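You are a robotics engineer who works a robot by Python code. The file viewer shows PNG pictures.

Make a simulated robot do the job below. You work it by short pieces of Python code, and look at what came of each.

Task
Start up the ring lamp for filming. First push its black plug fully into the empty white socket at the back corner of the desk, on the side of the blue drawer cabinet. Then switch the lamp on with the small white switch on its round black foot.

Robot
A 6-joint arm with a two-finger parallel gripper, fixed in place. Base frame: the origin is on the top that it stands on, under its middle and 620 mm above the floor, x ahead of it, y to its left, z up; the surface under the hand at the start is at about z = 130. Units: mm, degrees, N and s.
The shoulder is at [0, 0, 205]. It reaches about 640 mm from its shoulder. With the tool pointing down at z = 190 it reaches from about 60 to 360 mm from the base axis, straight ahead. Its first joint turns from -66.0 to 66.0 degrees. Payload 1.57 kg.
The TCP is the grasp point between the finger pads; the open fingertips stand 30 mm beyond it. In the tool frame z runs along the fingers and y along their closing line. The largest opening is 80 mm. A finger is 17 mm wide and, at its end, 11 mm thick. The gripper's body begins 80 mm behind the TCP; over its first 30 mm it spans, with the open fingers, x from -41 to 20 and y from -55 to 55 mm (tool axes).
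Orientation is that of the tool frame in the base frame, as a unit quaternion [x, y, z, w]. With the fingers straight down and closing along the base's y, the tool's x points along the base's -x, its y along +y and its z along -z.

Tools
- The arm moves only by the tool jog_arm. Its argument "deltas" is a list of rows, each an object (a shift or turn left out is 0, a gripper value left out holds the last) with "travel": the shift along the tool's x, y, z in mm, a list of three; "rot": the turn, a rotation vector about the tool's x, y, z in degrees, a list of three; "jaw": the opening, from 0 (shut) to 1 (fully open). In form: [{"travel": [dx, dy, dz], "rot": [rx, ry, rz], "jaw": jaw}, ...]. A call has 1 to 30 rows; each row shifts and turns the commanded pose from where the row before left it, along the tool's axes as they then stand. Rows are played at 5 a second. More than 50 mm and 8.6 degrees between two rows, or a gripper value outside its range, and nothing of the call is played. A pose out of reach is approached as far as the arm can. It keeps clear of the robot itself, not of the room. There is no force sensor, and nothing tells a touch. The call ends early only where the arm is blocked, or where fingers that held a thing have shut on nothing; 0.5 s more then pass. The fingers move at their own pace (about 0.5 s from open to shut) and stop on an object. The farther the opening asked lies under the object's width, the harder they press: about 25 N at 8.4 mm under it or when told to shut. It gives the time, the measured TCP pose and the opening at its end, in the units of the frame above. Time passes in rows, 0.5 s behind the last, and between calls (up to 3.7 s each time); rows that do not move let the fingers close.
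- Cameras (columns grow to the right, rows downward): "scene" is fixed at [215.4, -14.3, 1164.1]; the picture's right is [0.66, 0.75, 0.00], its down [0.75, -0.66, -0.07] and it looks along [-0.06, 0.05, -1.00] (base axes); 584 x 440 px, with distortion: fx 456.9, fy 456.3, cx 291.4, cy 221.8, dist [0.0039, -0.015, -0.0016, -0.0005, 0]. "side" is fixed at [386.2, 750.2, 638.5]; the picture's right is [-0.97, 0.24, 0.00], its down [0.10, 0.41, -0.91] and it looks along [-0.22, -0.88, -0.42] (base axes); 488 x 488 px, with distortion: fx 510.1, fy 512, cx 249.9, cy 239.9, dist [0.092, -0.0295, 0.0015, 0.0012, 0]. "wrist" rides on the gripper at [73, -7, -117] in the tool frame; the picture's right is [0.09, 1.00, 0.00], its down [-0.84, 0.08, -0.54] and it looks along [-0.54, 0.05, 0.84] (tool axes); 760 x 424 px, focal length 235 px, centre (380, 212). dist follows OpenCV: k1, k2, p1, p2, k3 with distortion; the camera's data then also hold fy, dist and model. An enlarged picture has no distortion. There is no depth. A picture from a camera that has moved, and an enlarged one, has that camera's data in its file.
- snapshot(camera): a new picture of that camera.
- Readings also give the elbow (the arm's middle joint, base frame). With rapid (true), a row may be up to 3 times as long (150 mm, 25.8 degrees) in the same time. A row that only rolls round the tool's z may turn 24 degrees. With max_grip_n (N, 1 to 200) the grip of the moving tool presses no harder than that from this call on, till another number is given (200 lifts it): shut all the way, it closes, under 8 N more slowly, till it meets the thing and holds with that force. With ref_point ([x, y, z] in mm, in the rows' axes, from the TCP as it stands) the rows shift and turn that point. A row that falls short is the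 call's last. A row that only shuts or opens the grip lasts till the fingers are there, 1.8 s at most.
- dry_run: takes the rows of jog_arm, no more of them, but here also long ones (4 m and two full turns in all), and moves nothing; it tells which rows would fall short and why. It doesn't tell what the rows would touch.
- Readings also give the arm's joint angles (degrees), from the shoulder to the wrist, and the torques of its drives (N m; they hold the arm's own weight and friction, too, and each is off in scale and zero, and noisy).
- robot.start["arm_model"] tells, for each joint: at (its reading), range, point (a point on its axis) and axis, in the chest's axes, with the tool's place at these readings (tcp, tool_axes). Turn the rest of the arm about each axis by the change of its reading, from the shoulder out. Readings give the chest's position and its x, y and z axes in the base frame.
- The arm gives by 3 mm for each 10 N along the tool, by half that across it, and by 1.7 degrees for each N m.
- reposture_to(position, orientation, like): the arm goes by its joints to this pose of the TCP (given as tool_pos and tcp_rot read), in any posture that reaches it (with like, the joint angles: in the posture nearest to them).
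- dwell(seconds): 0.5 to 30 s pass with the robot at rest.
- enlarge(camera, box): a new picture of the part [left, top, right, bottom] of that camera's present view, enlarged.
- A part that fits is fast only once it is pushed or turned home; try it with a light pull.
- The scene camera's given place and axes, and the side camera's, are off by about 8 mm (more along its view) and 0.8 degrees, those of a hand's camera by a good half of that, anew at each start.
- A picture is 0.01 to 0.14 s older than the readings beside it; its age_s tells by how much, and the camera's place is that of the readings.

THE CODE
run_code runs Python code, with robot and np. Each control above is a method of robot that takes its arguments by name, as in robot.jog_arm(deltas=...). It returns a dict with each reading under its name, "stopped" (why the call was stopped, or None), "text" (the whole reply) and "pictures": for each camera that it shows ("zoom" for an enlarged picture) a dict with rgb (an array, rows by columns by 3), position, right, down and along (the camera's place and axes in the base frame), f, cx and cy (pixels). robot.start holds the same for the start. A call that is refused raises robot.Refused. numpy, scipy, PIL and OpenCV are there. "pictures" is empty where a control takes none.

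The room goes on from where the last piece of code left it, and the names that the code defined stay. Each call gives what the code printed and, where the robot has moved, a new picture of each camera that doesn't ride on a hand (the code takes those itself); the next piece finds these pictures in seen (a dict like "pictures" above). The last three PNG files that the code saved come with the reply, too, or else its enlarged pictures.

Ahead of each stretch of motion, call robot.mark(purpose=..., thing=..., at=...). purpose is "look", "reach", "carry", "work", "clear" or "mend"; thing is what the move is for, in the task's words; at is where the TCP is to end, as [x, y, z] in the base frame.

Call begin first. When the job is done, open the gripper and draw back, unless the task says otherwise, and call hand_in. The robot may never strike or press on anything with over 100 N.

Request:
begin()

```text
The code runs in /workdir/runs/start0.
time: 0.0
tool_pos: [188.8, -30.3, 268.3]
tcp_rot: [0.0, 1.0, 0.0, 0.0]
grip_width: 79.9
joint angles: [-3.4, -6.3, 0.0, 88.5, 0.0, 97.8, 3.4]
joint torques: [-0.08, -1.94, 0.28, -2.41, -0.46, 0.01, 0.02]
elbow: [-2.1, 1.2, 434.2]
chest position: [-0.1, 0.4, 204.8]
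chest axes: [[1.0, 0.0, 0.0], [0.0, 1.0, 0.0], [0.0, 0.0, 1.0]]
at 0 s; pictures: scene, side
```

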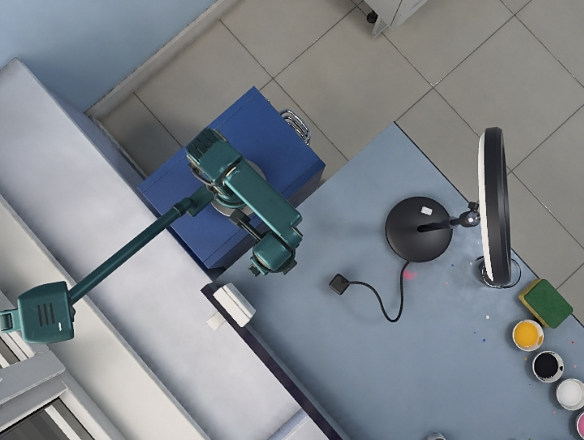

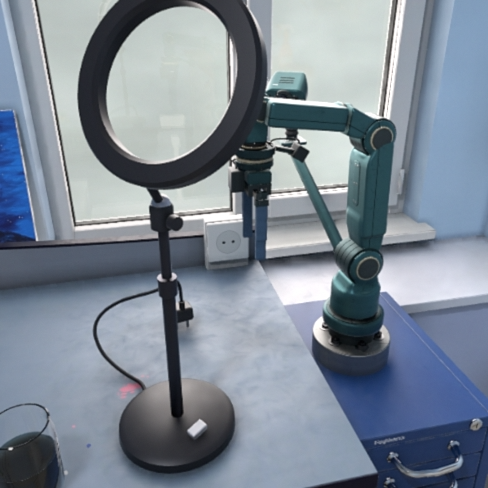

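```python
from PIL import Image
import json
print(robot.start.keys())
print(robot.start['text'])
print(robot.start['arm_model'])
for k,p in robot.start['pictures'].items():
    print(k,{a:b for a,b in p.items() if a!='rgb'})
def save(p,name):
    Image.fromarray(np.asarray(p['rgb']).astype(np.uint8)).save(name)
def zoom(cam,box,name):
    r=robot.enlarge(camera=cam,box=box)
    p=r['pictures']['zoom']
    save(p,name)
    print(name,p['rgb'].shape,{a:b for a,b in p.items() if a!='rgb'})
    return p
z1=zoom('scene',[305,250,385,320],'z1.png')
z2=zoom('side',[150,270,230,350],'z2.png')
z3=zoom('side',[190,200,270,280],'z3.png')
```

```text
dict_keys(['stopped', 'text', 'time', 'tool_pos', 'tcp_rot', 'grip_width', 'joint angles', 'joint torques', 'elbow', 'chest position', 'chest axes', 'pictures', 'arm_model'])
time: 0.0
tool_pos: [188.8, -30.3, 268.3]
tcp_rot: [0.0, 1.0, 0.0, 0.0]
grip_width: 79.9
joint angles: [-3.4, -6.3, 0.0, 88.5, 0.0, 97.8, 3.4]
joint torques: [-0.08, -1.94, 0.28, -2.41, -0.46, 0.01, 0.02]
elbow: [-2.1, 1.2, 434.2]
chest position: [-0.1, 0.4, 204.8]
chest axes: [[1.0, 0.0, 0.0], [0.0, 1.0, 0.0], [0.0, 0.0, 1.0]]
{'at': [-3.37, -6.32, 0.0, 88.46, 0.0, 97.85, 3.37], 'range': [[-64.0, 64.0], [-84.0, 118.0], [0.0, 0.0], [2.0, 147.0], [-164.0, 164.0], [-115.0, 115.0], [-172.0, 172.0]], 'point': [[0.0, 0.0, -105.0], [0.0, 0.0, 0.0], [-7.5, -0.4, 67.6], [-1.6, -0.1, 228.0], [56.3, 3.3, 259.7], [188.6, -29.4, 277.7], [188.6, -29.4, 218.7]], 'axis': [[0.0, 0.0, -1.0], [-0.0588, 0.9983, 0.0], [0.0, 0.0, 0.0], [-0.0588, 0.9983, 0.0], [0.9889, 0.0583, 0.1368], [-0.0588, 0.9983, -0.0001], [0.0003, 0.0, -1.0]], 'slides': [False, False, False, False, False, False, False], 'tcp': [188.6, -29.4, 63.7], 'tool_axes': [[-1.0, 0.0, -0.0003], [0.0, 1.0, 0.0], [0.0003, 0.0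, -1.0]]}
scene {'position': array([ 215.4,  -14.3, 1164.1]), 'right': array([0.6632, 0.7485, 0.    ]), 'down': array([ 0.7464, -0.6613, -0.0747]), 'along': array([-0.0559,  0.0495, -0.9972]), 'f': 456.9, 'cx': 291.4, 'cy': 221.8, 'fy': 456.3, 'dist': array([ 0.0039, -0.015 , -0.0016, -0.0005,  0.    ]), 'model': 'radial', 'age_s': 0.035}
wrist {'position': array([114.4, -37.3, 385.7]), 'right': array([-9.360e-02,  9.957e-01, -1.000e-04]), 'down': array([0.8364, 0.0786, 0.5425]), 'along': array([ 0.5401,  0.0508, -0.84  ]), 'f': 235.2, 'cx': 380.0, 'cy': 212.0, 'age_s': 0.036}
side {'position': array([386.2, 750.2, 638.5]), 'right': array([-0.9697,  0.2443,  0.    ]), 'down': array([ 0.1037,  0.4115, -0.9055]), 'along': array([-0.2212, -0.878 , -0.4244]), 'f': 510.1, 'cx': 249.9, 'cy': 239.9, 'fy': 512.0, 'dist': array([ 0.092 , -0.0295,  0.0015,  0.0012,  0.    ]), 'model': 'radial', 'age_s': 0.051}
z1.png (443, 584, 3) {'position': array([ 215.4,  -14.3, 1164.1]), 'right': array([0.6632, 0.7485, 0.    ]), 'down': array([ 0.7464, -0.6613, -0.0747]), 'along': array([-0.0559,  0.0495, -0.9972]), 'f': 2882.5, 'cx': -46.7, 'cy': -178.3, 'age_s': 0.035}
z2.png (488, 488, 3) {'position': array([386.2, 750.2, 638.5]), 'right': array([-0.9697,  0.2443,  0.    ]), 'down': array([ 0.1037,  0.4115, -0.9055]), 'along': array([-0.2212, -0.878 , -0.4244]), 'f': 3119.0, 'cx': 609.0, 'cy': -181.0, 'age_s': 0.051}
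z3.png (488, 488, 3) {'position': array([386.2, 750.2, 638.5]), 'right': array([-0.9697,  0.2443,  0.    ]), 'down': array([ 0.1037,  0.4115, -0.9055]), 'along': array([-0.2212, -0.878 , -0.4244]), 'f': 3112.7, 'cx': 365.0, 'cy': 243.4, 'age_s': 0.051}
at 0 s; pictures: z1.png, z2.png, z3.png
```

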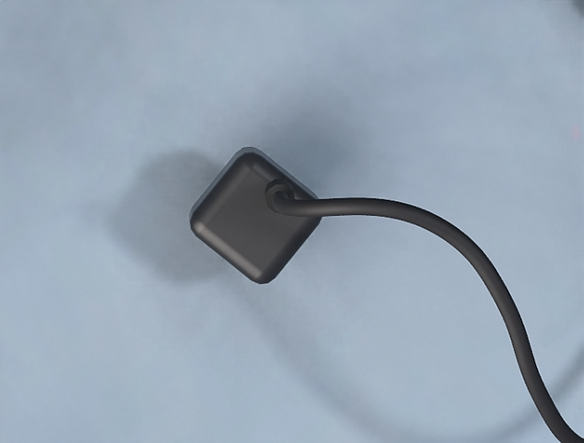

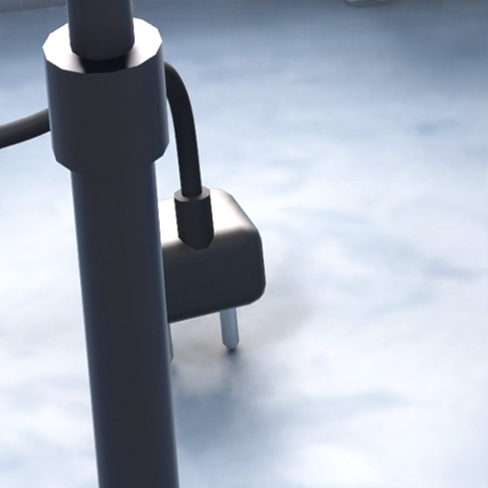

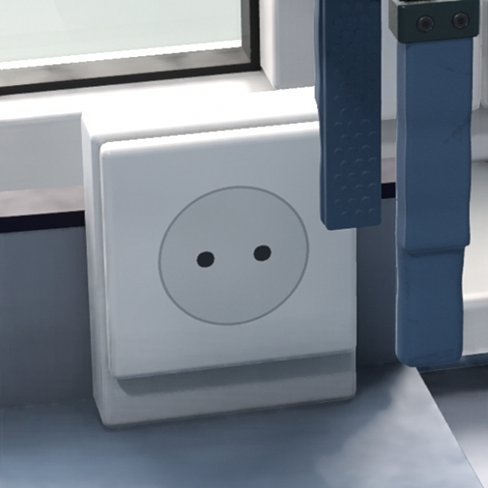

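```python
w0=robot.snapshot(camera='wrist')['pictures']['wrist']
save(w0,'w0.png')
z4=zoom('scene',[195,265,275,335],'z4.png')
z5=zoom('scene',[375,185,475,270],'z5.png')
```

```text
z4.png (443, 584, 3) {'position': array([ 215.4,  -14.3, 1164.1]), 'right': array([0.6632, 0.7485, 0.    ]), 'down': array([ 0.7464, -0.6613, -0.0747]), 'along': array([-0.0559,  0.0495, -0.9972]), 'f': 2882.5, 'cx': 647.7, 'cy': -272.9, 'age_s': 0.035}
z5.png (443, 584, 3) {'position': array([ 215.4,  -14.3, 1164.1]), 'right': array([0.6632, 0.7485, 0.    ]), 'down': array([ 0.7464, -0.6613, -0.0747]), 'along': array([-0.0559,  0.0495, -0.9972]), 'f': 2372.4, 'cx': -402.0, 'cy': 191.1, 'age_s': 0.035}
at 0 s; pictures: w0.png, z4.png, z5.png
```

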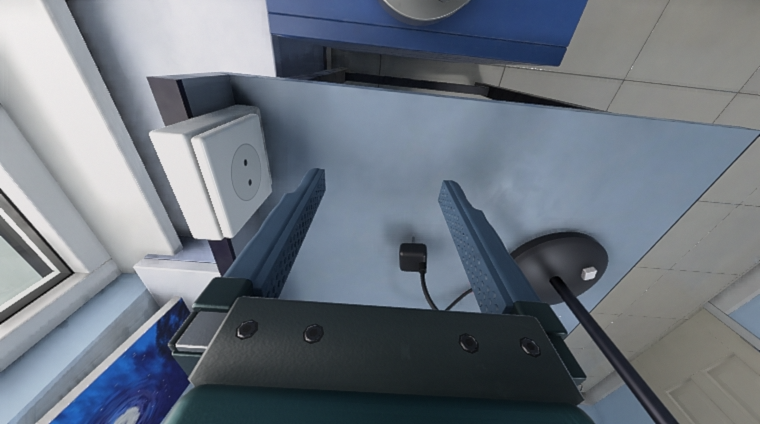

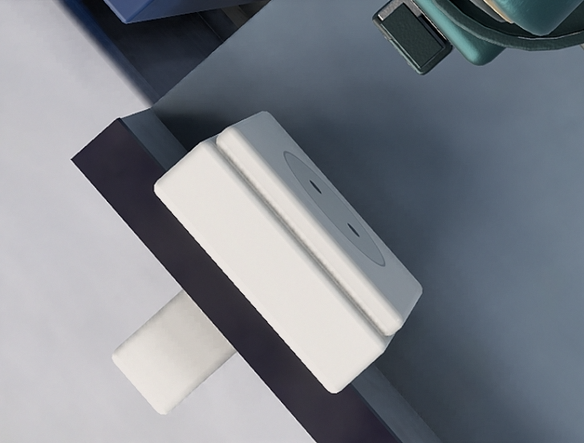

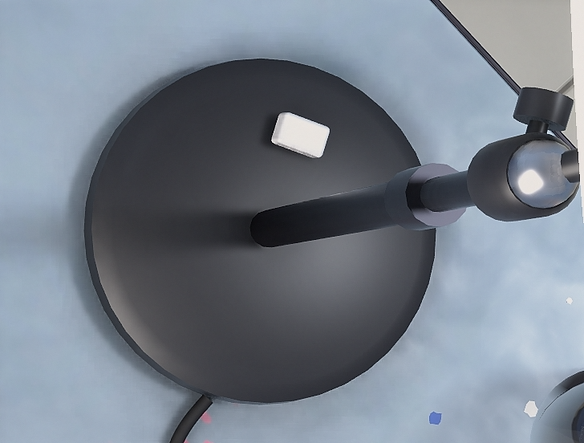

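```python
z6=zoom('wrist',[370,220,460,290],'z6.png')
z7=zoom('wrist',[180,100,300,245],'z7.png')
z8=zoom('wrist',[540,235,630,305],'z8.png')
```

```text
z6.png (424, 760, 3) {'position': array([114.4, -37.3, 385.7]), 'right': array([-9.360e-02,  9.957e-01, -1.000e-04]), 'down': array([0.8364, 0.0786, 0.5425]), 'along': array([ 0.5401,  0.0508, -0.84  ]), 'f': 1424.5, 'cx': 168.0, 'cy': -48.5, 'age_s': 0.036}
z7.png (424, 760, 3) {'position': array([114.4, -37.3, 385.7]), 'right': array([-9.360e-02,  9.957e-01, -1.000e-04]), 'down': array([0.8364, 0.0786, 0.5425]), 'along': array([ 0.5401,  0.0508, -0.84  ]), 'f': 687.7, 'cx': 789.4, 'cy': 327.5, 'age_s': 0.036}
z8.png (424, 760, 3) {'position': array([114.4, -37.3, 385.7]), 'right': array([-9.360e-02,  9.957e-01, -1.000e-04]), 'down': array([0.8364, 0.0786, 0.5425]), 'along': array([ 0.5401,  0.0508, -0.84  ]), 'f': 1424.5, 'cx': -861.7, 'cy': -139.3, 'age_s': 0.036}
at 0 s; pictures: z6.png, z7.png, z8.png
```

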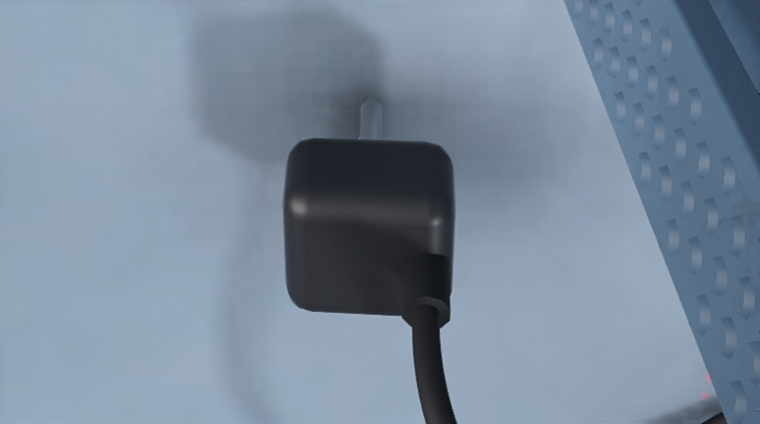

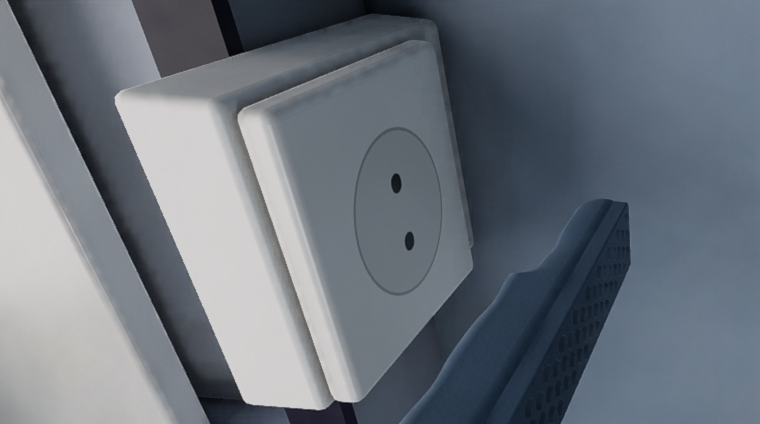

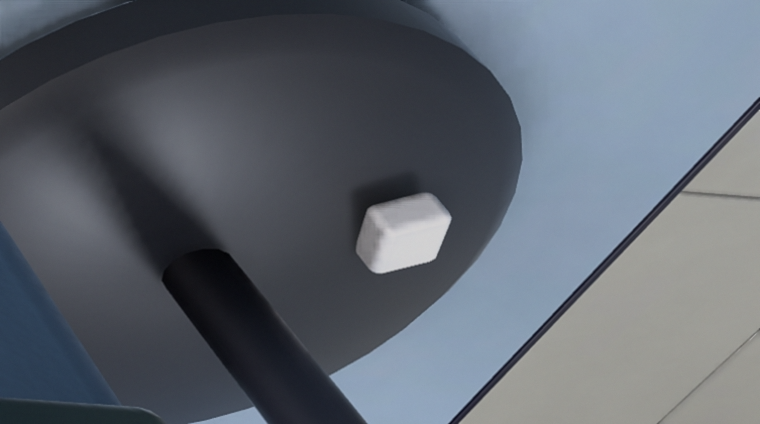

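```python
import cv2
from scipy.spatial.transform import Rotation as Rot
np.set_printoptions(precision=2,suppress=True,linewidth=160)
def ray(p,u,v):
    if 'dist' in p:
        K=np.array([[p['f'],0,p['cx']],[0,p.get('fy',p['f']),p['cy']],[0,0,1]])
        x,y=cv2.undistortPoints(np.array([[[u,v]]],float),K,np.array(p['dist']))[0,0]
    else:
        x=(u-p['cx'])/p['f'];y=(v-p['cy'])/p['f']
    d=np.array(p['along'])+x*np.array(p['right'])+y*np.array(p['down'])
    return np.array(p['position'],float),d/np.linalg.norm(d)
def tri(*obs):
    A=np.zeros((3,3));b=np.zeros(3);R=[ray(*o) for o in obs]
    for o,d in R:
        M=np.eye(3)-np.outer(d,d);A+=M;b+=M@o
    X=np.linalg.solve(A,b)
    return X,np.array([np.linalg.norm(np.cross(X-o,d)) for o,d in R])
def onz(p,u,v,z):
    o,d=ray(p,u,v);return o+d*(z-o[2])/d[2]
def proj(p,X):
    X=np.asarray(X,float)-p['position'];z=X@p['along']
    return np.array([p['cx']+p['f']*(X@p['right'])/z,p['cy']+p.get('fy',p['f'])*(X@p['down'])/z]).T
print('hole near',tri((z4,316,187),(z3,262.5,253),(z7,396,183)))
print('hole far',tri((z4,353,230),(z3,205.5,259),(z7,409.5,241)))
print('hole near sw',tri((z3,262.5,253),(z7,396,183)))
print('hole far sw',tri((z3,205.5,259),(z7,409.5,241)))
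print('pin tip',tri((z2,232,349),(z6,372,99)))
print('relief top',tri((z2,192,193),(z6,427,312),(z1,281,195)))
z9=zoom('side',[160,390,240,470],'z9.png')
z10=zoom('side',[100,360,260,488],'z10.png')
z11=zoom('scene',[390,175,463,248],'z11.png')
```

```text
hole near (array([ 197.85, -146.06,  202.68]), array([6.22, 4.27, 5.65]))
hole far (array([ 216.54, -146.36,  202.29]), array([6.14, 4.33, 5.87]))
hole near sw (array([ 194.55, -138.86,  207.58]), array([2.2, 2.2]))
hole far sw (array([ 212.93, -139.62,  206.77]), array([2.65, 2.65]))
pin tip (array([310.34,  26.1 , 137.44]), array([1.48, 1.48]))
relief top (array([322.51,  32.51, 191.79]), array([3.22, 3.75, 5.05]))
z9.png (488, 488, 3) {'position': array([386.2, 750.2, 638.5]), 'right': array([-0.97,  0.24,  0.  ]), 'down': array([ 0.1 ,  0.41, -0.91]), 'along': array([-0.22, -0.88, -0.42]), 'f': 3141.3, 'cx': 548.4, 'cy': -904.6, 'age_s': 0.051}
z10.png (488, 488, 3) {'position': array([386.2, 750.2, 638.5]), 'right': array([-0.97,  0.24,  0.  ]), 'down': array([ 0.1 ,  0.41, -0.91]), 'along': array([-0.22, -0.88, -0.42]), 'f': 1573.9, 'cx': 457.1, 'cy': -273.6, 'age_s': 0.051}
z11.png (443, 584, 3) {'position': array([ 215.4,  -14.3, 1164.1]), 'right': array([0.66, 0.75, 0.  ]), 'down': array([ 0.75, -0.66, -0.07]), 'along': array([-0.06,  0.05, -1.  ]), 'f': 2764.3, 'cx': -525.7, 'cy': 283.2, 'age_s': 0.035}
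at 0 s; pictures: z9.png, z10.png, z11.png
```

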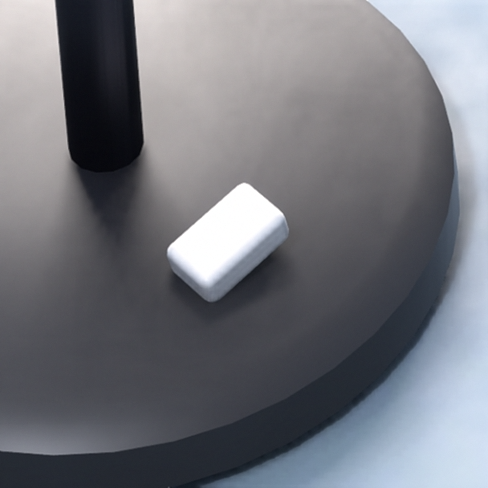

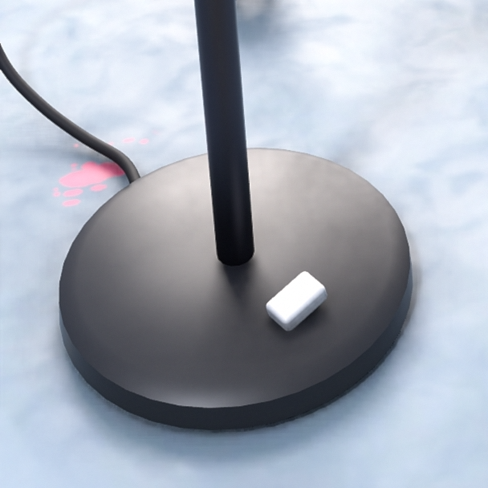

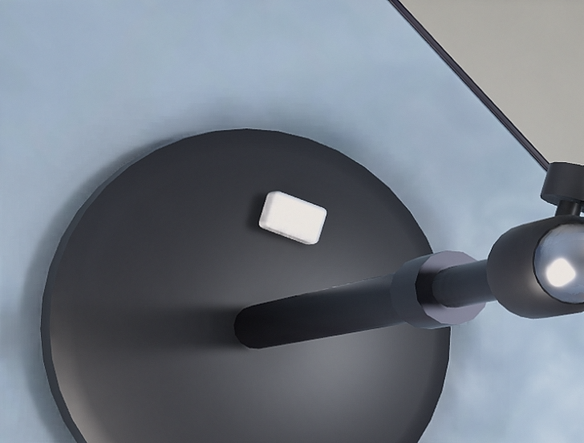

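```python
def zoom(cam,box,name=None):
    r=robot.enlarge(camera=cam,box=[float(b) for b in box])
    p=r['pictures']['zoom']
    if name: save(p,name)
    return p
a1=zoom('side',[215,190,295,270],'a1.png')
a2=zoom('wrist',[290,150,480,240],'a2.png')
a3=zoom('side',[300,280,400,380],'a3.png')
```

```text
at 0 s; pictures: a1.png, a2.png, a3.png
```

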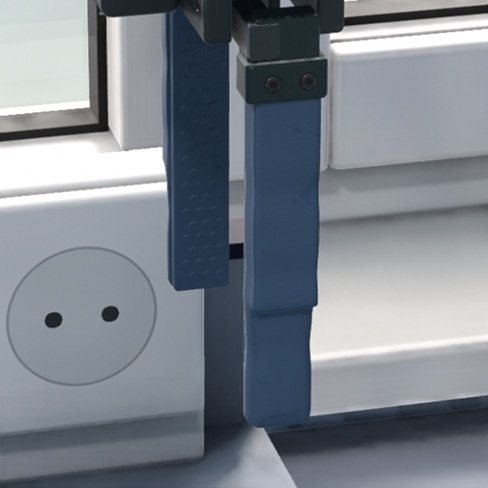

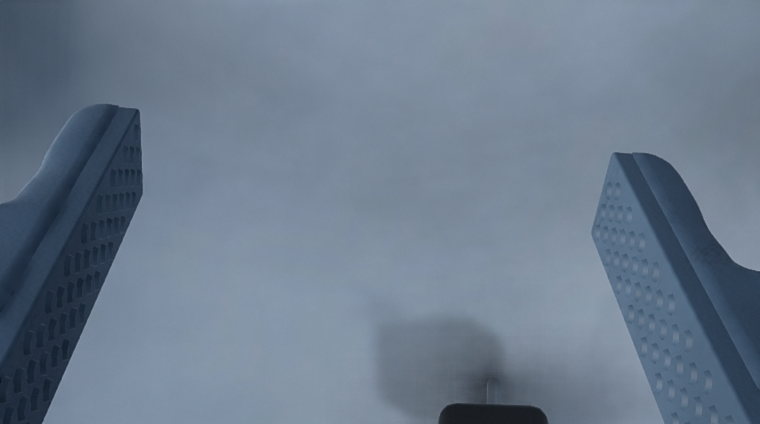

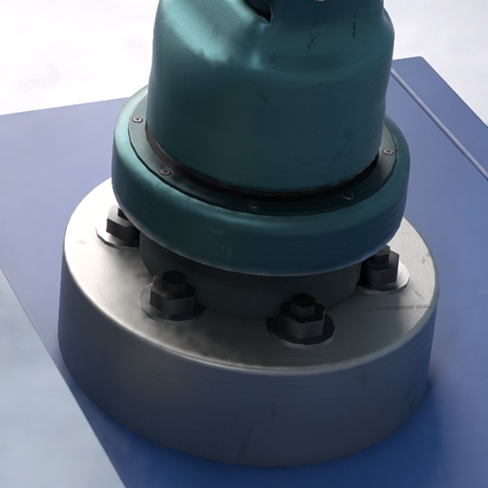

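```python
a4=zoom('side',[200,100,360,270],'a4.png')
a5=zoom('scene',[180,150,330,290],'a5.png')
a6=zoom('scene',[300,110,560,340],'a6.png')
```

```text
at 0 s; pictures: a4.png, a5.png, a6.png
```

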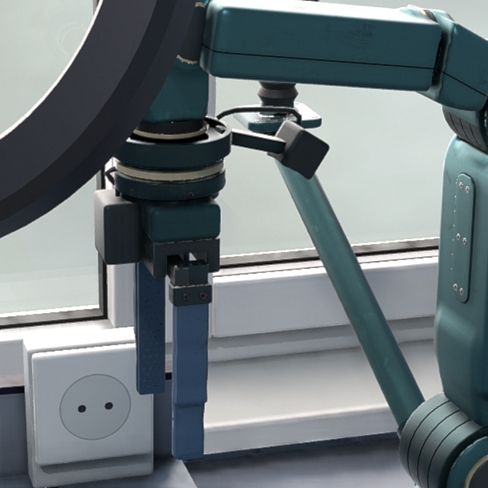

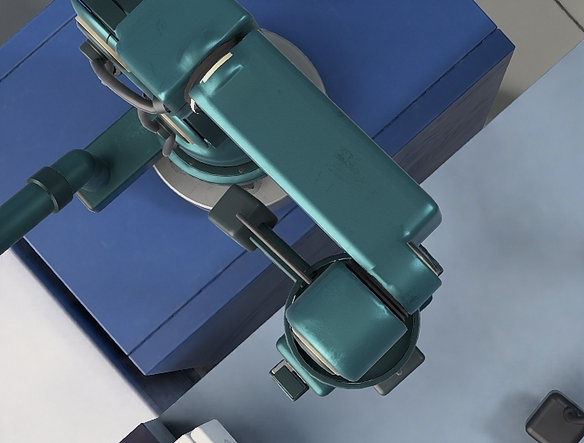

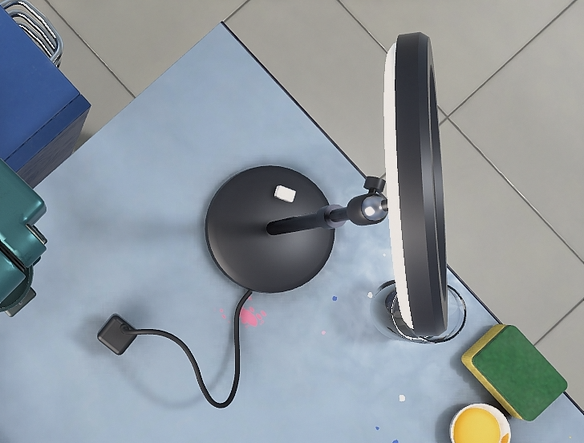

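```python
P0=np.array(robot.start['tool_pos']);R0=Rot.from_quat(robot.start['tcp_rot']).as_matrix()
print(P0,robot.start['tcp_rot'])
for t in [(8.5,-40,30),(-8.5,-40,30),(8.5,40,30),(-8.5,40,30),(8.5,51,30),(-8.5,51,30)]:
    X=P0+R0@np.array(t)
    print(t,proj(a2,X),proj(a1,X))
print(R0.T@(w0['position']-P0),R0.T@w0['right'],R0.T@w0['down'],R0.T@w0['along'])
b1=zoom('wrist',[130,50,270,130],'b1.png')
b2=zoom('wrist',[630,90,760,165],'b2.png')
b3=zoom('side',[330,400,418,488],'b3.png')
```

```text
[188.8 -30.3 268.3] [0.0, 1.0, 0.0, 0.0]
(8.5, -40, 30) [127.34 116.35] [210.28 315.39]
(-8.5, -40, 30) [131.17 205.49] [155.22 321.32]
(8.5, 40, 30) [596.31 157.02] [280.35 434.69]
(-8.5, 40, 30) [574.87 241.86] [221.11 441.63]
(8.5, 51, 30) [658.96 162.46] [290.89 452.63]
(-8.5, 51, 30) [634.23 246.72] [231.02 459.72]
[  74.4   -7.  -117.4] [0.09 1.   0.  ] [-0.84  0.08 -0.54] [-0.54  0.05  0.84]
at 0 s; pictures: b1.png, b2.png, b3.png
```

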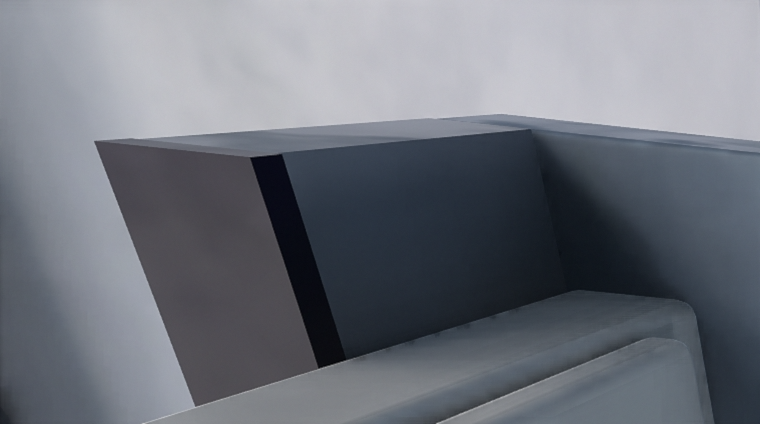

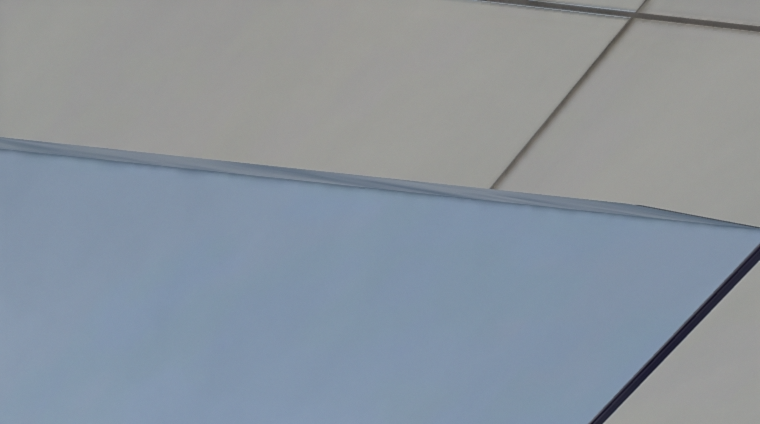

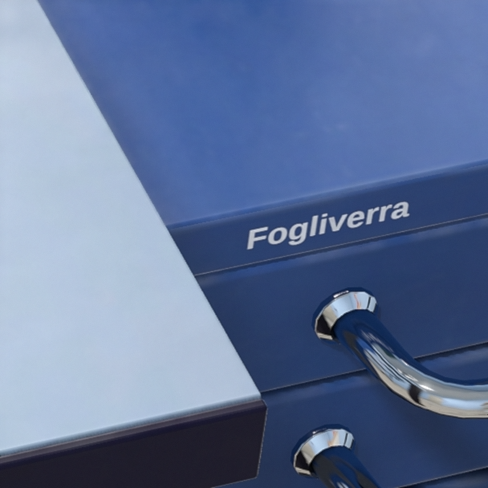

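```python
from scipy.optimize import least_squares
def tag(p,cam,P=None,R=None):
    p['cam']=cam
    if cam=='wrist': p['P']=np.array(P,float);p['R']=np.array(R)
    return p
for p in (z1,z4,z5,z11,a5,a6): tag(p,'scene')
for p in (z2,z3,z9,z10,a1,a3,a4,b3): tag(p,'side')
for p in (w0,z6,z7,z8,a2,b1,b2): tag(p,'wrist',P0,R0)
CI={'scene':0,'side':1,'wrist':2}
def corr(p,c):
    e=c[6*CI[p['cam']]:6*CI[p['cam']]+6]
    t=e[:3];r=np.radians(e[3:])
    if p['cam']=='wrist': t=p['R']@t;r=p['R']@r
    Q=Rot.from_rotvec(r).as_matrix()
    q={k:v for k,v in p.items() if k!='rgb'}
    q['position']=p['position']+t
    for k in('right','down','along'): q[k]=Q@p[k]
    return q
pts={
'h1':[(z4,316,187,1),(z3,262.5,253,1),(z7,396,183,1)],
'h2':[(z4,353,230,1),(z3,205.5,259,1),(z7,409.5,241,1)],
'pin':[(z2,232,349,2),(z6,372,103,3)],
'rel':[(z2,192,193,3),(z6,427,312,3),(z1,281,195,3)],
'dfc':[(a6,222,22,1),(b3,262,400,2),(b2,773,230.4,3)],
'dbc':[(b1,531,129,2),(z4,152,108,2)],
'r1':[(b1,94,141,1.5),(z4,71,159,1.5)],
'r2':[(b1,251,157,1.5),(z4,120,118,1.5)],
'sw':[(z9,226,228,4),(z11,295,216,2),(z8,410,245,5)],
}
known=[(a2,139,109,(8.5,-40,30),3),(a2,142,193,(-8.5,-40,30),3),(a2,613,153,(8.5,40,30),3),(a2,592,234,(-8.5,40,30),3),(a1,228,286,(8.5,-40,30),3),(a1,176,290,(-8.5,-40,30),3)]
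known=[(p,u,v,P0+R0@np.array(t),s) for p,u,v,t,s in known]
def bundle(pts,known,extra=None):
    names=list(pts)
    X0=np.concatenate([tri(*[o[:3] for o in pts[n]])[0] for n in names])
    sig=np.array([6,6,8,.6,.6,.6, 6,8,6,.6,.6,.6, 3.5,3.5,3.5,.35,.35,.35])
    def res(x):
        c=x[:18];X=dict(zip(names,x[18:].reshape(-1,3)));r=list(c/sig)
        for n in names:
            for p,u,v,s in pts[n]: r+=list((proj(corr(p,c),X[n])-(u,v))/s)
        for p,u,v,Xk,s in known: r+=list((proj(corr(p,c),Xk)-(u,v))/s)
        if extra: r+=extra(X)
        return np.array(r)
    s=least_squares(res,np.concatenate([np.zeros(18),X0]))
    cov=np.linalg.inv(s.jac.T@s.jac);sd=np.sqrt(np.diag(cov))
    print(s.x[:18].reshape(3,6));print('cost',2*s.cost,len(s.fun)-len(s.x))
    X=dict(zip(names,s.x[18:].reshape(-1,3)))
    for i,n in enumerate(names): print(n,X[n],sd[18+3*i:21+3*i],[np.round(proj(corr(p,s.x[:18]),X[n])-(u,v),1).tolist() for p,u,v,_ in pts[n]])
    return s.x[:18],X
ex=lambda X:[(X['dfc'][2]-X['dbc'][2])/.7,(X['pin'][2]-X['dbc'][2])/1,(X['h1'][2]-X['h2'][2])/.2,(X['r1'][2]-X['r2'][2])/.3]
C,X=bundle(pts,known,ex)
```

```text
[[ -0.63  -0.16 -11.48   0.06   0.05  -0.18]
 [  1.05  -1.44  -0.51   0.54  -0.28   0.24]
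 [ -1.4   -1.27  -0.43   0.43  -0.07  -0.09]]
cost 18.694026284941422 35
h1 [ 200.87 -148.31  193.89] [0.58 0.83 0.84] [[-0.3, -0.3], [-0.2, 0.1], [-0.1, 0.2]]
h2 [ 219.73 -148.33  193.9 ] [0.62 0.84 0.84] [[0.4, -0.2], [0.2, 0.3], [-0.6, 0.1]]
pin [317.83  26.08 129.07] [1.11 0.96 1.28] [[-0.5, -0.5], [0.7, -0.8]]
rel [325.98  32.41 185.  ] [1.1  0.86 1.19] [[0.9, 0.7], [1.3, 0.4], [-1.5, 2.6]]
dfc [140.08 365.3  129.26] [1.6  2.38 1.45] [[-0.6, -0.4], [-0.1, 0.2], [-0.0, 0.8]]
dbc [ 140.99 -182.36  129.22] [0.81 1.24 1.38] [[0.1, -0.2], [0.1, 0.4]]
r1 [ 141.09 -201.33  198.61] [0.73 1.22 1.12] [[-0.4, -0.2], [1.5, 0.2]]
r2 [ 141.05 -181.25  198.67] [0.67 1.08 1.12] [[0.4, 0.2], [-1.4, 0.0]]
sw [337.97 274.19 157.02] [1.61 1.93 1.59] [[0.4, -0.6], [0.5, 0.7], [1.3, -2.6]]
at 0 s; pictures: none, as the robot has not moved
```

```python
from PIL import ImageDraw
def gray(p): return np.asarray(p['rgb'],float).mean(2)
def contour(p,thr,seed):
    m=(gray(p)<thr).astype(np.uint8)
    n,l=cv2.connectedComponents(m);m=(l==l[seed[1],seed[0]]).astype(np.uint8)
    cs,_=cv2.findContours(m,cv2.RETR_EXTERNAL,cv2.CHAIN_APPROX_NONE)
    return max(cs,key=len)[:,0,:].astype(float)
c1=contour(z1,90,(240,220)); c1=c1[(c1[:,0]<316)][::4]
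c6=contour(z6,72,(350,260)); c6=c6[~((c6[:,1]>285)&(c6[:,0]>395))&(c6[:,1]>136)&~((c6[:,1]<146)&(c6[:,0]>330)&(c6[:,0]<400))][::4]
c2=contour(z2,150,(220,280)); c2=c2[(c2[:,0]>175)&(c2[:,1]>225)&(c2[:,1]<325)&~((c2[:,0]>215)&(c2[:,0]<242))][::3]
c2=np.vstack([c2,[[218,188],[226,191],[240,207],[165,198]]])
def rays(p,c):
    d=p['along']+np.outer((c[:,0]-p['cx'])/p['f'],p['right'])+np.outer((c[:,1]-p['cy'])/p['f'],p['down'])
    return p['position'],d/np.linalg.norm(d,axis=1)[:,None]
def raybox(o,d,cen,Rb,h,r):
    o=Rb.T@(o-cen);d=d@Rb
    t0=-(d@o);ts=t0[:,None]+np.linspace(-35,35,281)[None]
    q=np.abs(o+ts[...,None]*d[:,None,:])-(h-r)
    sd=np.linalg.norm(np.maximum(q,0),axis=2)+np.minimum(q.max(2),0)-r
    return sd.min(1)
def res(x):
    Rb=Rot.from_euler('z',x[3],degrees=True).as_matrix()
    return np.concatenate([raybox(*rays(corr(p,C),c),x[:3],Rb,x[4:7],x[7]) for p,c in((z1,c1),(z6,c6),(z2,c2))])
s=least_squares(res,[327,24,162,-7,17,17,13,4],loss='soft_l1',f_scale=.3)
print(s.x,np.std(s.fun))
plug=s.x
ims=[]
for p,c in((z1,c1),(z6,c6),(z2,c2)):
    im=Image.fromarray(p['rgb']).copy();d=ImageDraw.Draw(im)
    for u,v in c:d.point((u,v),fill='red')
    Rb=Rot.from_euler('z',plug[3],degrees=True).as_matrix()
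    for sx in(-1,1):
        a=proj(corr(p,C),plug[:3]+Rb@[9.5*sx,0,-plug[6]]);b=proj(corr(p,C),plug[:3]+Rb@[9.5*sx,0,129.2-plug[2]])
        d.line([*a,*b],fill='lime')
    ims.append(im)
for i,im in enumerate(ims): im.save(f'f{i}.png')
```

```text
[327.89  23.25 159.67   8.75  17.44  17.49  10.88   5.62] 1.0435647427079433
at 0 s; pictures: f0.png, f1.png, f2.png
```

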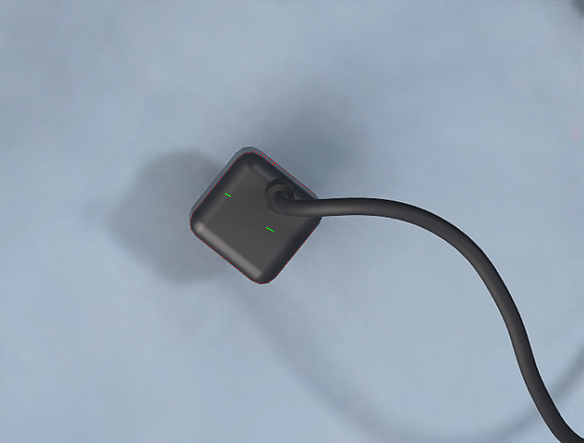

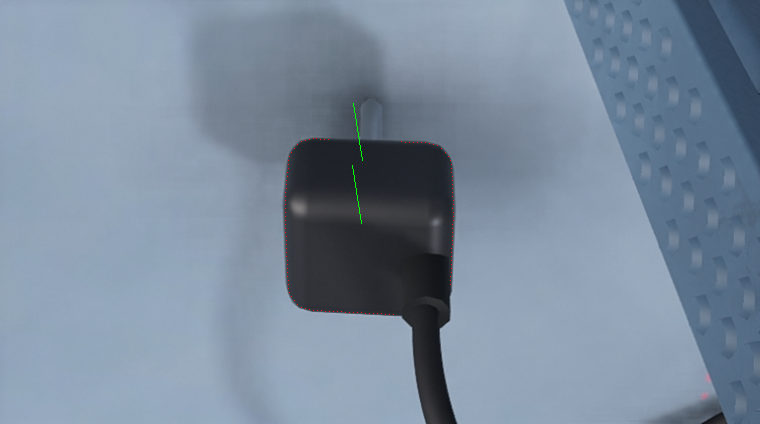

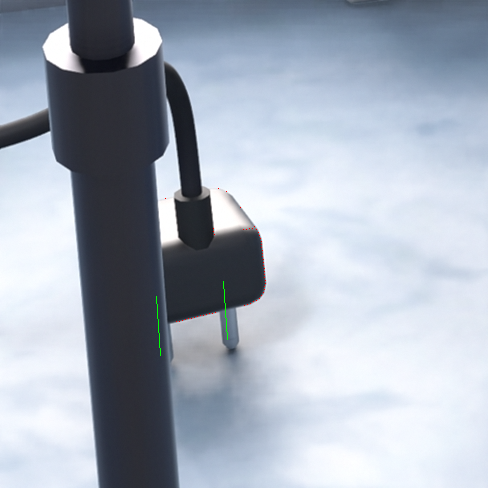

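```python
c2=c2[~((c2[:,1]<255)&(c2[:,1]>222)&(c2[:,0]<257))]
def Rp(x): return Rot.from_euler('ZXY',[x[3],x[8],x[9]],degrees=True).as_matrix()
def res(x):
    Rb=Rp(x)
    r=[raybox(*rays(corr(p,C),c),x[:3],Rb,x[4:7],x[7]) for p,c in((z1,c1),(z6,c6),(z2,c2))]
    tip=x[:3]+Rb@[-9.5,0,-x[6]-x[10]]
    r.append((tip-X['pin'])*3)
    return np.concatenate(r)
s=least_squares(res,[327,24,160,8,17,17,11,4,8,0,19],loss='soft_l1',f_scale=.3)
print(s.x,np.std(s.fun))
plug=s.x
for i,(p,c) in enumerate(((z1,c1),(z6,c6),(z2,c2))):
    im=Image.fromarray(p['rgb']).copy();d=ImageDraw.Draw(im)
    for u,v in c:d.ellipse((u-1,v-1,u+1,v+1),fill='red')
    Rb=Rp(plug)
    for sx in(-1,1):
        a=proj(corr(p,C),plug[:3]+Rb@[9.5*sx,0,-plug[6]]);b=proj(corr(p,C),plug[:3]+Rb@[9.5*sx,0,-plug[6]-plug[10]])
        d.line([*a,*b],fill='lime')
    im.save(f'f{i}.png')
```

```text
[327.85  23.55 159.68  10.31  17.11  17.36  11.65   5.18   7.95  -0.25  19.22] 0.2742274760174356
at 0 s; pictures: f0.png, f1.png, f2.png
```

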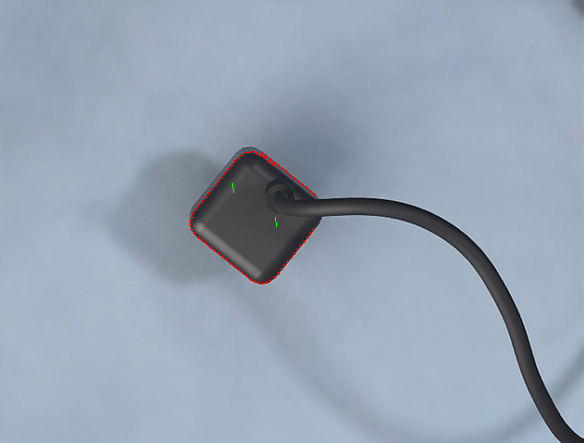

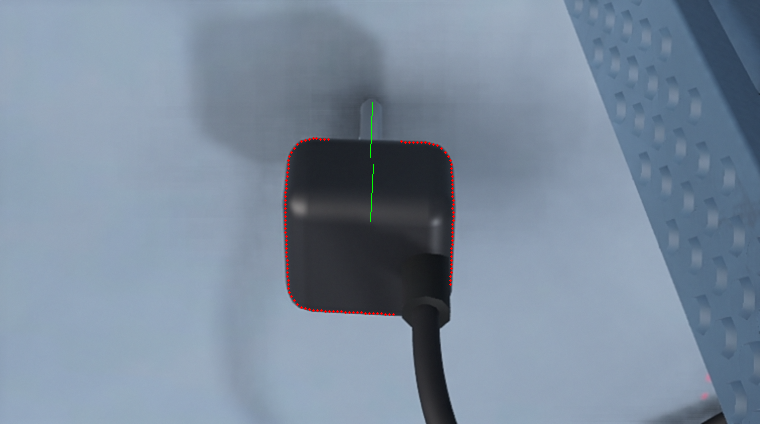

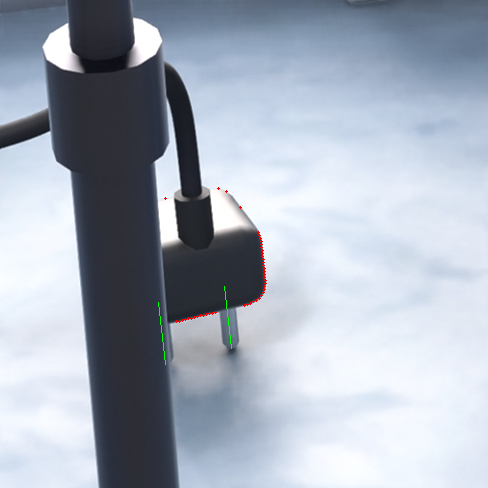

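```python
from scipy.spatial.transform import Slerp
from scipy.interpolate import CubicSpline
AM=robot.start['arm_model']
def fk(q,full=False):
    R=np.eye(3);t=np.zeros(3);ps=[]
    for i in range(7):
        a=np.array(AM['axis'][i]);p=np.array(AM['point'][i])
        ps.append(R@p+t+[0,0,205])
        if np.linalg.norm(a)<.5: continue
        Q=Rot.from_rotvec(a/np.linalg.norm(a)*np.radians(q[i]-AM['at'][i])).as_matrix()
        t=R@(p-Q@p)+t;R=R@Q
    P=R@np.array(AM['tcp'])+t+[0,0,205];Rt=R@np.array(AM['tool_axes']).T
    return (P,Rt,ps) if full else (P,Rt)
def ik(P,R,q0):
    def f(x):
        p,r=fk(np.insert(x,2,0));return np.r_[p-P,200*Rot.from_matrix(r@R.T).as_rotvec()]
    s=least_squares(f,np.delete(q0,2));return np.insert(s.x,2,0),np.linalg.norm(s.fun)
def rows_from(poses,P,R):
    rows=[]
    for p,r,j in poses:
        row={'travel':(R.T@(p-P)).tolist(),'rot':np.degrees(Rot.from_matrix(R.T@r).as_rotvec()).tolist()}
        if j is not None: row['jaw']=float(j)
        rows.append(row);P,R=p,r
    return rows
def ease(n):
    t=np.arange(1,n+1)/n
    return 0.5*t+0.5*(1-np.cos(np.pi*t))/2
def bez(ctrl,s):
    c=[np.array(x,float) for x in ctrl]
    while len(c)>1: c=[a+(b-a)*s for a,b in zip(c,c[1:])]
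    return c[0]
def path(ctrl,Ra,Rb,n,jaw=None,rs=lambda s:s):
    sl=Slerp([0,1],Rot.from_matrix([Ra,Rb]))
    return [(bez(ctrl,s),sl(np.clip(rs(s),0,1)).as_matrix(),jaw) for s in ease(n)]
th=np.radians(35)
d=np.array([0,np.sin(th),-np.cos(th)]);tx=np.array([0,-np.cos(th),-np.sin(th)])
G=np.c_[tx,np.cross(d,tx),d]; g=np.array([0,3.5,-3.3])-30*d   # tool in plug frame
Rb=Rot.from_euler('ZX',[9.7,8],degrees=True).as_matrix();pc=np.array([327.6,23.8,159.8])
Pg=pc+Rb@g;Rg=Rb@G
Rs=Rot.from_euler('x',-90,degrees=True).as_matrix();S=(X['h1']+X['h2'])/2
Pi=S+[0,11.8,0]+Rs@g;Ri=Rs@G
print(Pg,Pi);print(Rg);print(Ri)
Ppre=Pg-45*Rg[:,2]+[0,0,8]
pa=path([P0,P0+[70,-10,10],Ppre-35*Rg[:,2]+[0,0,10],Ppre],R0,Rg,17,jaw=0.75)
pb=path([Ppre,Pg],Rg,Rg,3)
pcx=path([Pg,Pg+[0,0,60],Pi+[0,90,20],Pi+[0,35,0]],Rg,Ri,15)
q=np.array(robot.start['joint angles'])
for p,r,j in pa+pb+pcx+[(Pi,Ri,None)]:
    q,e=ik(p,r,q);print(p,q,round(e,1),'cam',p+r@[98,-7,-128])
print(robot.dry_run(deltas=rows_from(pa+pb[-1:]+pcx[::2]+[(Pi,Ri,None)],P0,R0))['text'])
```

```text
[330.39   7.5  178.96] [ 210.3  -115.24  207.6 ]
[[ 0.12 -0.99 -0.11]
 [-0.72 -0.17  0.67]
 [-0.68  0.   -0.73]]
[[ 0.   -1.    0.  ]
 [-0.57  0.   -0.82]
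 [ 0.82  0.   -0.57]]
[195.9 -31.3 269.2] [-1.3  -5.07  0.   86.81  1.27 97.22 -1.71] 0.0 cam [ 96.18 -46.56 395.13]
[204.84 -32.49 270.02] [ 0.91 -3.46  0.   84.63  3.01 96.68 -7.66] 0.0 cam [103.67 -58.12 393.07]
[215.51 -33.83 270.55] [  3.47  -1.33   0.    81.93   5.28  96.25 -14.64] 0.0 cam [113.64 -71.77 389.8 ]
[227.7  -35.23 270.61] [  6.25   1.38   0.    78.68   8.06  96.08 -22.44] 0.0 cam [126.41 -87.1  385.  ]
[241.08 -36.58 270.01] [  9.1    4.72   0.    74.85  11.3   96.32 -30.8 ] 0.0 cam [ 142.13 -103.55  378.46]
[255.18 -37.76 268.6 ] [ 11.83   8.67   0.    70.4   14.86  97.11 -39.42] 0.0 cam [ 160.75 -120.37  370.07]
[269.46 -38.63 266.3 ] [ 14.3   13.22   0.    65.31  18.6   98.54 -47.97] 0.0 cam [ 181.96 -136.72  359.9 ]
[283.34 -39.07 263.1 ] [ 16.4   18.28   0.    59.56  22.35 100.66 -56.14] 0.0 cam [ 205.18 -151.73  348.18]
[296.22 -38.98 259.07] [ 18.09  23.76   0.    53.12  26.02 103.45 -63.68] 0.0 cam [ 229.59 -164.63  335.29]
[307.6  -38.29 254.33] [ 19.35  29.57   0.    45.97  29.56 106.86 -70.34] 0.0 cam [ 254.21 -174.84  321.71]
[317.1  -37.   249.09] [ 20.24  35.62   0.    38.02  33.01 110.84 -75.91] 0.0 cam [ 278.04 -182.05  308.  ]
[324.51 -35.15 243.56] [ 20.81  41.98   0.    28.98  36.51 115.42 -80.09] 0.0 cam [ 300.16 -186.25  294.66]
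[329.84 -32.85 238.  ] [ 21.19  49.27   0.    17.23  40.65 121.14 -81.99] 0.0 cam [ 319.86 -187.72  282.19]
[333.24 -30.27 232.65] [ 21.52  56.6    0.     4.51  45.62 126.77 -81.82] 2.0 cam [ 336.68 -186.99  270.94]
[335.05 -27.6  227.73] [ 21.51  58.09   0.     4.3   47.06 127.07 -86.39] 4.7 cam [ 350.45 -184.7   261.18]
[335.68 -25.03 223.42] [ 21.4   59.32   0.     4.14  48.14 127.45 -90.23] 6.6 cam [ 361.22 -181.57  253.07]
[335.56 -22.75 219.87] [ 21.24  60.28   0.     4.03  48.91 127.86 -93.3 ] 7.8 cam [ 369.24 -178.27  246.65]
[334.05 -13.93 207.94] [ 19.82  61.78   0.     4.13  48.2  127.13 -93.65] 0.7 cam [ 367.73 -169.44  234.72]
[331.89  -1.32 190.89] [  17.62   51.16    0.     32.41   41.22  113.14 -106.24] 0.0 cam [ 365.58 -156.84  217.67]
[330.39   7.5  178.96] [  16.33   48.67    0.     41.08   40.01  107.62 -109.49] 0.0 cam [ 364.07 -148.01  205.74]
[329.86   7.35 185.62] [  14.69   46.31    0.     41.44   36.98  107.   -107.53] 0.0 cam [ 362.61 -146.21  222.82]
[327.74   6.74 193.23] [  12.51   43.13    0.     42.75   32.85  105.97 -105.4 ] 0.0 cam [ 359.23 -143.32  243.47]
[323.3    5.39 201.08] [   9.76   39.08    0.     45.56   27.58  104.29 -103.17] 0.0 cam [ 353.19 -139.03  266.55]
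[315.99   3.02 208.49] [   6.4    34.17    0.     50.23   21.26  101.81 -100.71] 0.0 cam [ 343.94 -133.04  290.6 ]
[305.7   -0.59 214.8 ] [  2.42  28.62   0.    56.77  14.1   98.57 -97.65] 0.0 cam [ 331.41 -125.2   314.04]
[292.77  -5.6  219.56] [ -2.16  22.78   0.    64.83   6.35  94.88 -93.56] 0.0 cam [ 316.02 -115.57  335.33]
[278.03 -12.03 222.5 ] [ -7.23  17.1    0.    73.88  -1.72  91.27 -88.13] 0.0 cam [ 298.7  -104.45  353.15]
[262.65 -19.76 223.62] [-12.53  12.05   0.    83.32  -9.79  88.3  -81.44] 0.0 cam [280.73 -92.38 366.58]
[247.92 -28.56 223.12] [-17.7    8.     0.    92.56 -17.43  86.31 -73.91] 0.0 cam [263.53 -80.06 375.24]
[234.99 -38.06 221.34] [-22.35   5.24   0.   101.11 -24.27  85.3  -66.16] 0.0 cam [248.36 -68.22 379.29]
[224.69 -47.82 218.72] [-26.11   3.84   0.   108.62 -30.07  84.98 -58.79] 0.0 cam [236.13 -57.52 379.38]
[217.39 -57.35 215.7 ] [-28.82   3.71   0.   114.89 -34.86  84.96 -52.18] 0.0 cam [227.23 -48.4  376.51]
[212.94 -66.2  212.65] [-30.48   4.57   0.   119.85 -38.79  84.99 -46.5 ] 0.0 cam [221.53 -41.08 371.81]
[210.83 -73.94 209.89] [-31.28   6.04   0.   123.54 -41.98  84.98 -41.81] 0.0 cam [218.49 -35.53 366.42]
[210.3  -80.24 207.6 ] [-31.5    7.7    0.   126.1  -44.52  84.96 -38.16] 0.0 cam [217.3 -31.6 361.3]
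[ 210.3  -115.24  207.6 ] [-22.73   4.8    0.   130.43 -50.24  79.39 -41.36] 0.0 cam [217.3 -66.6 361.3]
would fall short: row 13, 14, 15, 16, 17, 18 (row 13: joint 5 at its end (1 is at the shoulder); short by 4.0 mm and 3.0 degrees; another posture of the arm reaches the last pose)
at 0 s; pictures: scene, side
```

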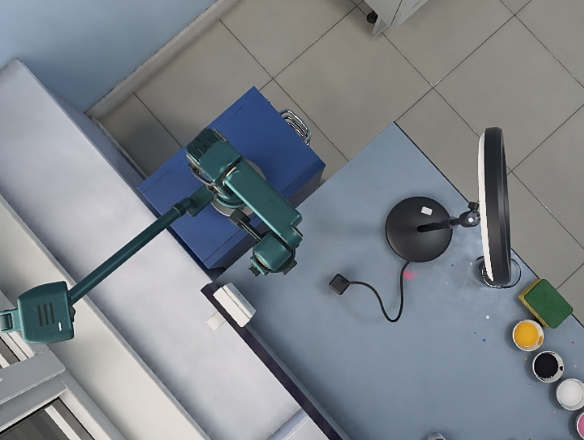

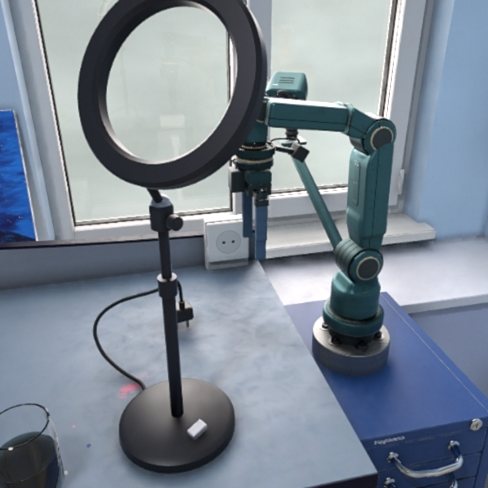

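```python
def finger_pts(w):
    return np.array([[x,s*(w/2+y),z] for x in(-8.5,0,8.5) for s in(-1,1) for y in(0,5.5,11) for z in np.arange(-20,31,5)])
def clear_plug(p,r,w):
    Q=(p+finger_pts(w)@r.T-pc)@Rb;q=np.abs(Q)-(np.array([17.5,17.5,12])-5)
    return (np.linalg.norm(np.maximum(q,0),axis=1)+np.minimum(q.max(1),0)-5).min()
th=np.radians(32)
d=np.array([0,np.sin(th),-np.cos(th)]);tx=np.array([0,-np.cos(th),-np.sin(th)])
G=np.c_[tx,np.cross(d,tx),d]; g=np.array([0,3.2,-3.6])-30*d
Pg=pc+Rb@g;Rg=Rb@G;Pi=S+[0,11.8,0]+Rs@g;Ri=Rs@G
Ppre=Pg+Rb@[0,-17,14]
pa=path([P0,P0+[45,0,-15],Ppre+[-18,-22,6],Ppre],R0,Rg,17,jaw=0.75)
q=np.array(robot.start['joint angles'])
for p,r,j in pa+[(Pg,Rg,0)]:
    q,e=ik(p,r,q);print(p,q,round(e,1),'cam',p+r@[98,-7,-128],round(clear_plug(p,r,60),1))
print(robot.dry_run(deltas=rows_from(pa+[(Pg,Rg,None)],P0,R0))['text'])
print(max(np.linalg.norm(r['rot']) for r in rows_from(pa,P0,R0)))
```

```text
[193.47 -30.31 266.65] [-1.71 -5.85  0.   88.39  1.17 96.48 -1.35] 0.0 cam [ 93.9  -45.42 392.73] 129.3
[199.61 -30.32 264.23] [ 0.06 -5.17  0.   88.2   2.77 94.94 -6.98] 0.0 cam [ 98.78 -55.6  387.64] 125.4
[207.3  -30.33 260.88] [  2.21  -4.08   0.    87.85   4.83  93.21 -13.78] 0.0 cam [105.97 -67.69 380.77] 120.0
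[216.55 -30.32 256.5 ] [  4.65  -2.45   0.    87.27   7.37  91.44 -21.66] 0.0 cam [115.99 -81.36 371.91] 112.5
[227.23 -30.25 251.08] [  7.23  -0.18   0.    86.32  10.33  89.83 -30.42] 0.0 cam [129.19 -96.1  361.03] 99.2
[239.09 -30.04 244.73] [  9.78   2.8    0.    84.85  13.61  88.6  -39.8 ] 0.0 cam [ 145.7  -111.25  348.26] 84.2
[251.76 -29.62 237.64] [ 12.12   6.49   0.    82.71  17.03  87.98 -49.47] 0.0 cam [ 165.38 -126.05  333.96] 68.9
[264.76 -28.93 230.14] [ 14.13  10.82   0.    79.79  20.4   88.11 -59.05] 0.0 cam [ 187.74 -139.7   318.65] 54.4
[277.57 -27.88 222.6 ] [ 15.72  15.64   0.    76.03  23.55  89.09 -68.19] 0.0 cam [ 212.01 -151.48  302.99] 41.7
[289.66 -26.45 215.41] [ 16.88  20.76   0.    71.45  26.38  90.9  -76.58] 0.0 cam [ 237.23 -160.84  287.71] 32.4
[300.58 -24.61 208.91] [ 17.62  25.98   0.    66.13  28.83  93.44 -84.  ] 0.0 cam [ 262.33 -167.47  273.45] 25.5
[310.01 -22.41 203.36] [ 18.02  31.12   0.    60.25  30.95  96.56 -90.33] 0.0 cam [ 286.27 -171.34  260.76] 18.8
[317.75 -19.94 198.92] [ 18.16  36.04   0.    53.99  32.79 100.06 -95.52] 0.0 cam [ 308.19 -172.71  249.98] 13.3
[323.79 -17.32 195.62] [ 18.11  40.62   0.    47.57  34.44 103.75 -99.59] 0.0 cam [ 327.44 -172.05  241.26] 11.1
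[328.26 -14.7  193.34] [  17.94   44.8     0.     41.17   35.97  107.45 -102.57] 0.0 cam [ 343.67 -169.95  234.55] 11.6
[331.36 -12.25 191.93] [  17.73   48.54    0.     34.98   37.43  110.99 -104.55] 0.0 cam [ 356.77 -167.07  229.63] 11.9
[333.4  -10.1  191.16] [  17.53   51.82    0.     29.17   38.81  114.23 -105.62] 0.0 cam [ 366.81 -164.03  226.22] 12.9
[330.23   8.41 179.66] [  14.88   46.64    0.     43.04   37.4   105.76 -109.11] 0.0 cam [ 363.64 -145.51  214.72] 12.5
every row is in reach
7.963447359078585
at 0 s; pictures: scene, side
```

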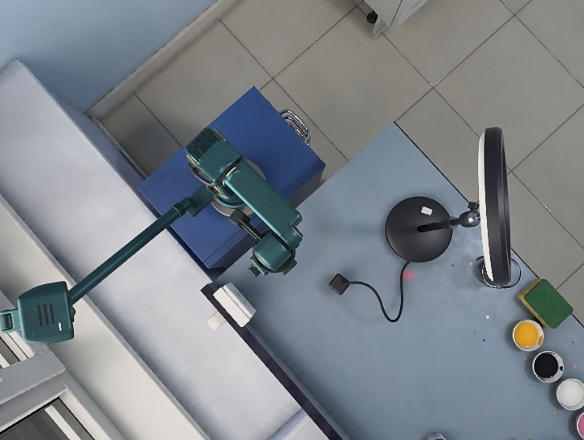

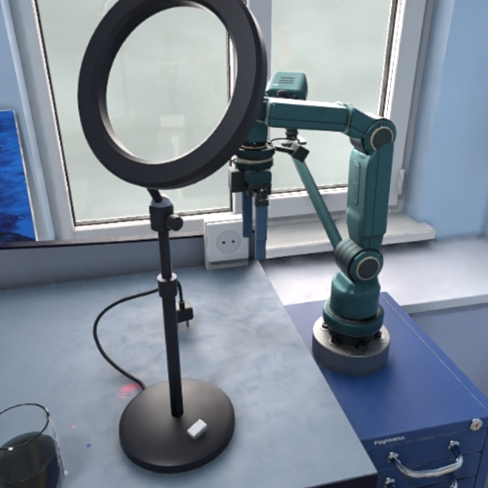

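```python
def T(*obs): return tri(*[(corr(p,C),u,v) for p,u,v in obs])
def onplane(p,u,v,ax,val):
    o,d=ray(corr(p,C),u,v);return o+d*(val-o[ax])/d[ax]
print('box top far back',T((z4,333,393),(z7,245,404),(z3,82,112)))
print('box top near back',T((z4,154,186),(z7,116,97)))
for uv in[(101,146),(108,378),(353,352)]: print('plate',onplane(z3,*uv,1,-148.3))
for uv in[(303,129),(329,146),(309,180),(282,162)]: print('cam side',R0.T@(onplane(a4,*uv,1,-16)-P0))
for uv in[(234,184),(208,214),(247,250),(277,219)]: print('cam top',R0.T@(onplane(a5,*uv,2,400)-P0))
# lead
sc=[(281,195,z1),(300,207,z1),(360,206,z1),(420,217,z1),(470,250,z1),(510,315,z1),(540,415,z1),(207,398,a6),(222,406,a6),(235,392,a6),(239,360,a6),(237,325,a6),(241,303,a6),(251,290,a6)]
side0=tag(robot.start['pictures']['side'],'side')
lead=zoom('side',[70,265,210,405],'lead.png');tag(lead,'side')
cam=np.array([[x,y,z] for x,z in[(61,-125),(86,-109),(99,-128),(74,-145)] for y in(-30,-7,16)])
for p,r,j in pa:
    Q=p+cam@r.T
    def bd(lo,hi): return np.linalg.norm(np.maximum(np.maximum(lo-Q,Q-hi),0),axis=1).min()
    print(round(bd(np.array([170,-181,129]),np.array([252,-148,234]))),round(bd(np.array([141,-201,129]),np.array([900,-181,199]))),end=' | ')
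```

```text
box top far back (array([ 253.32, -180.69,  236.13]), array([0.07, 0.12, 0.08]))
box top near back (array([ 167.75, -180.11,  236.47]), array([0.35, 0.35]))
plate [ 252.45 -148.3   237.74]
plate [ 253.43 -148.3   154.45]
plate [ 170.52 -148.3   153.44]
cam side [  73.92   14.3  -149.05]
cam side [  89.8    14.3  -138.21]
cam side [  78.77   14.3  -119.23]
cam side [  62.27   14.3  -130.96]
cam top [  93.85    1.54 -131.7 ]
cam top [  91.04  -19.   -131.7 ]
cam top [  63.27  -16.21 -131.7 ]
cam top [  65.04    6.21 -131.7 ]
173 211 | 162 201 | 149 189 | 133 175 | 116 160 | 99 143 | 83 126 | 67 109 | 52 93 | 40 78 | 33 65 | 25 55 | 37 47 | 53 41 | 67 36 | 79 32 | 89 29 |
at 0 s; pictures: lead.png
```

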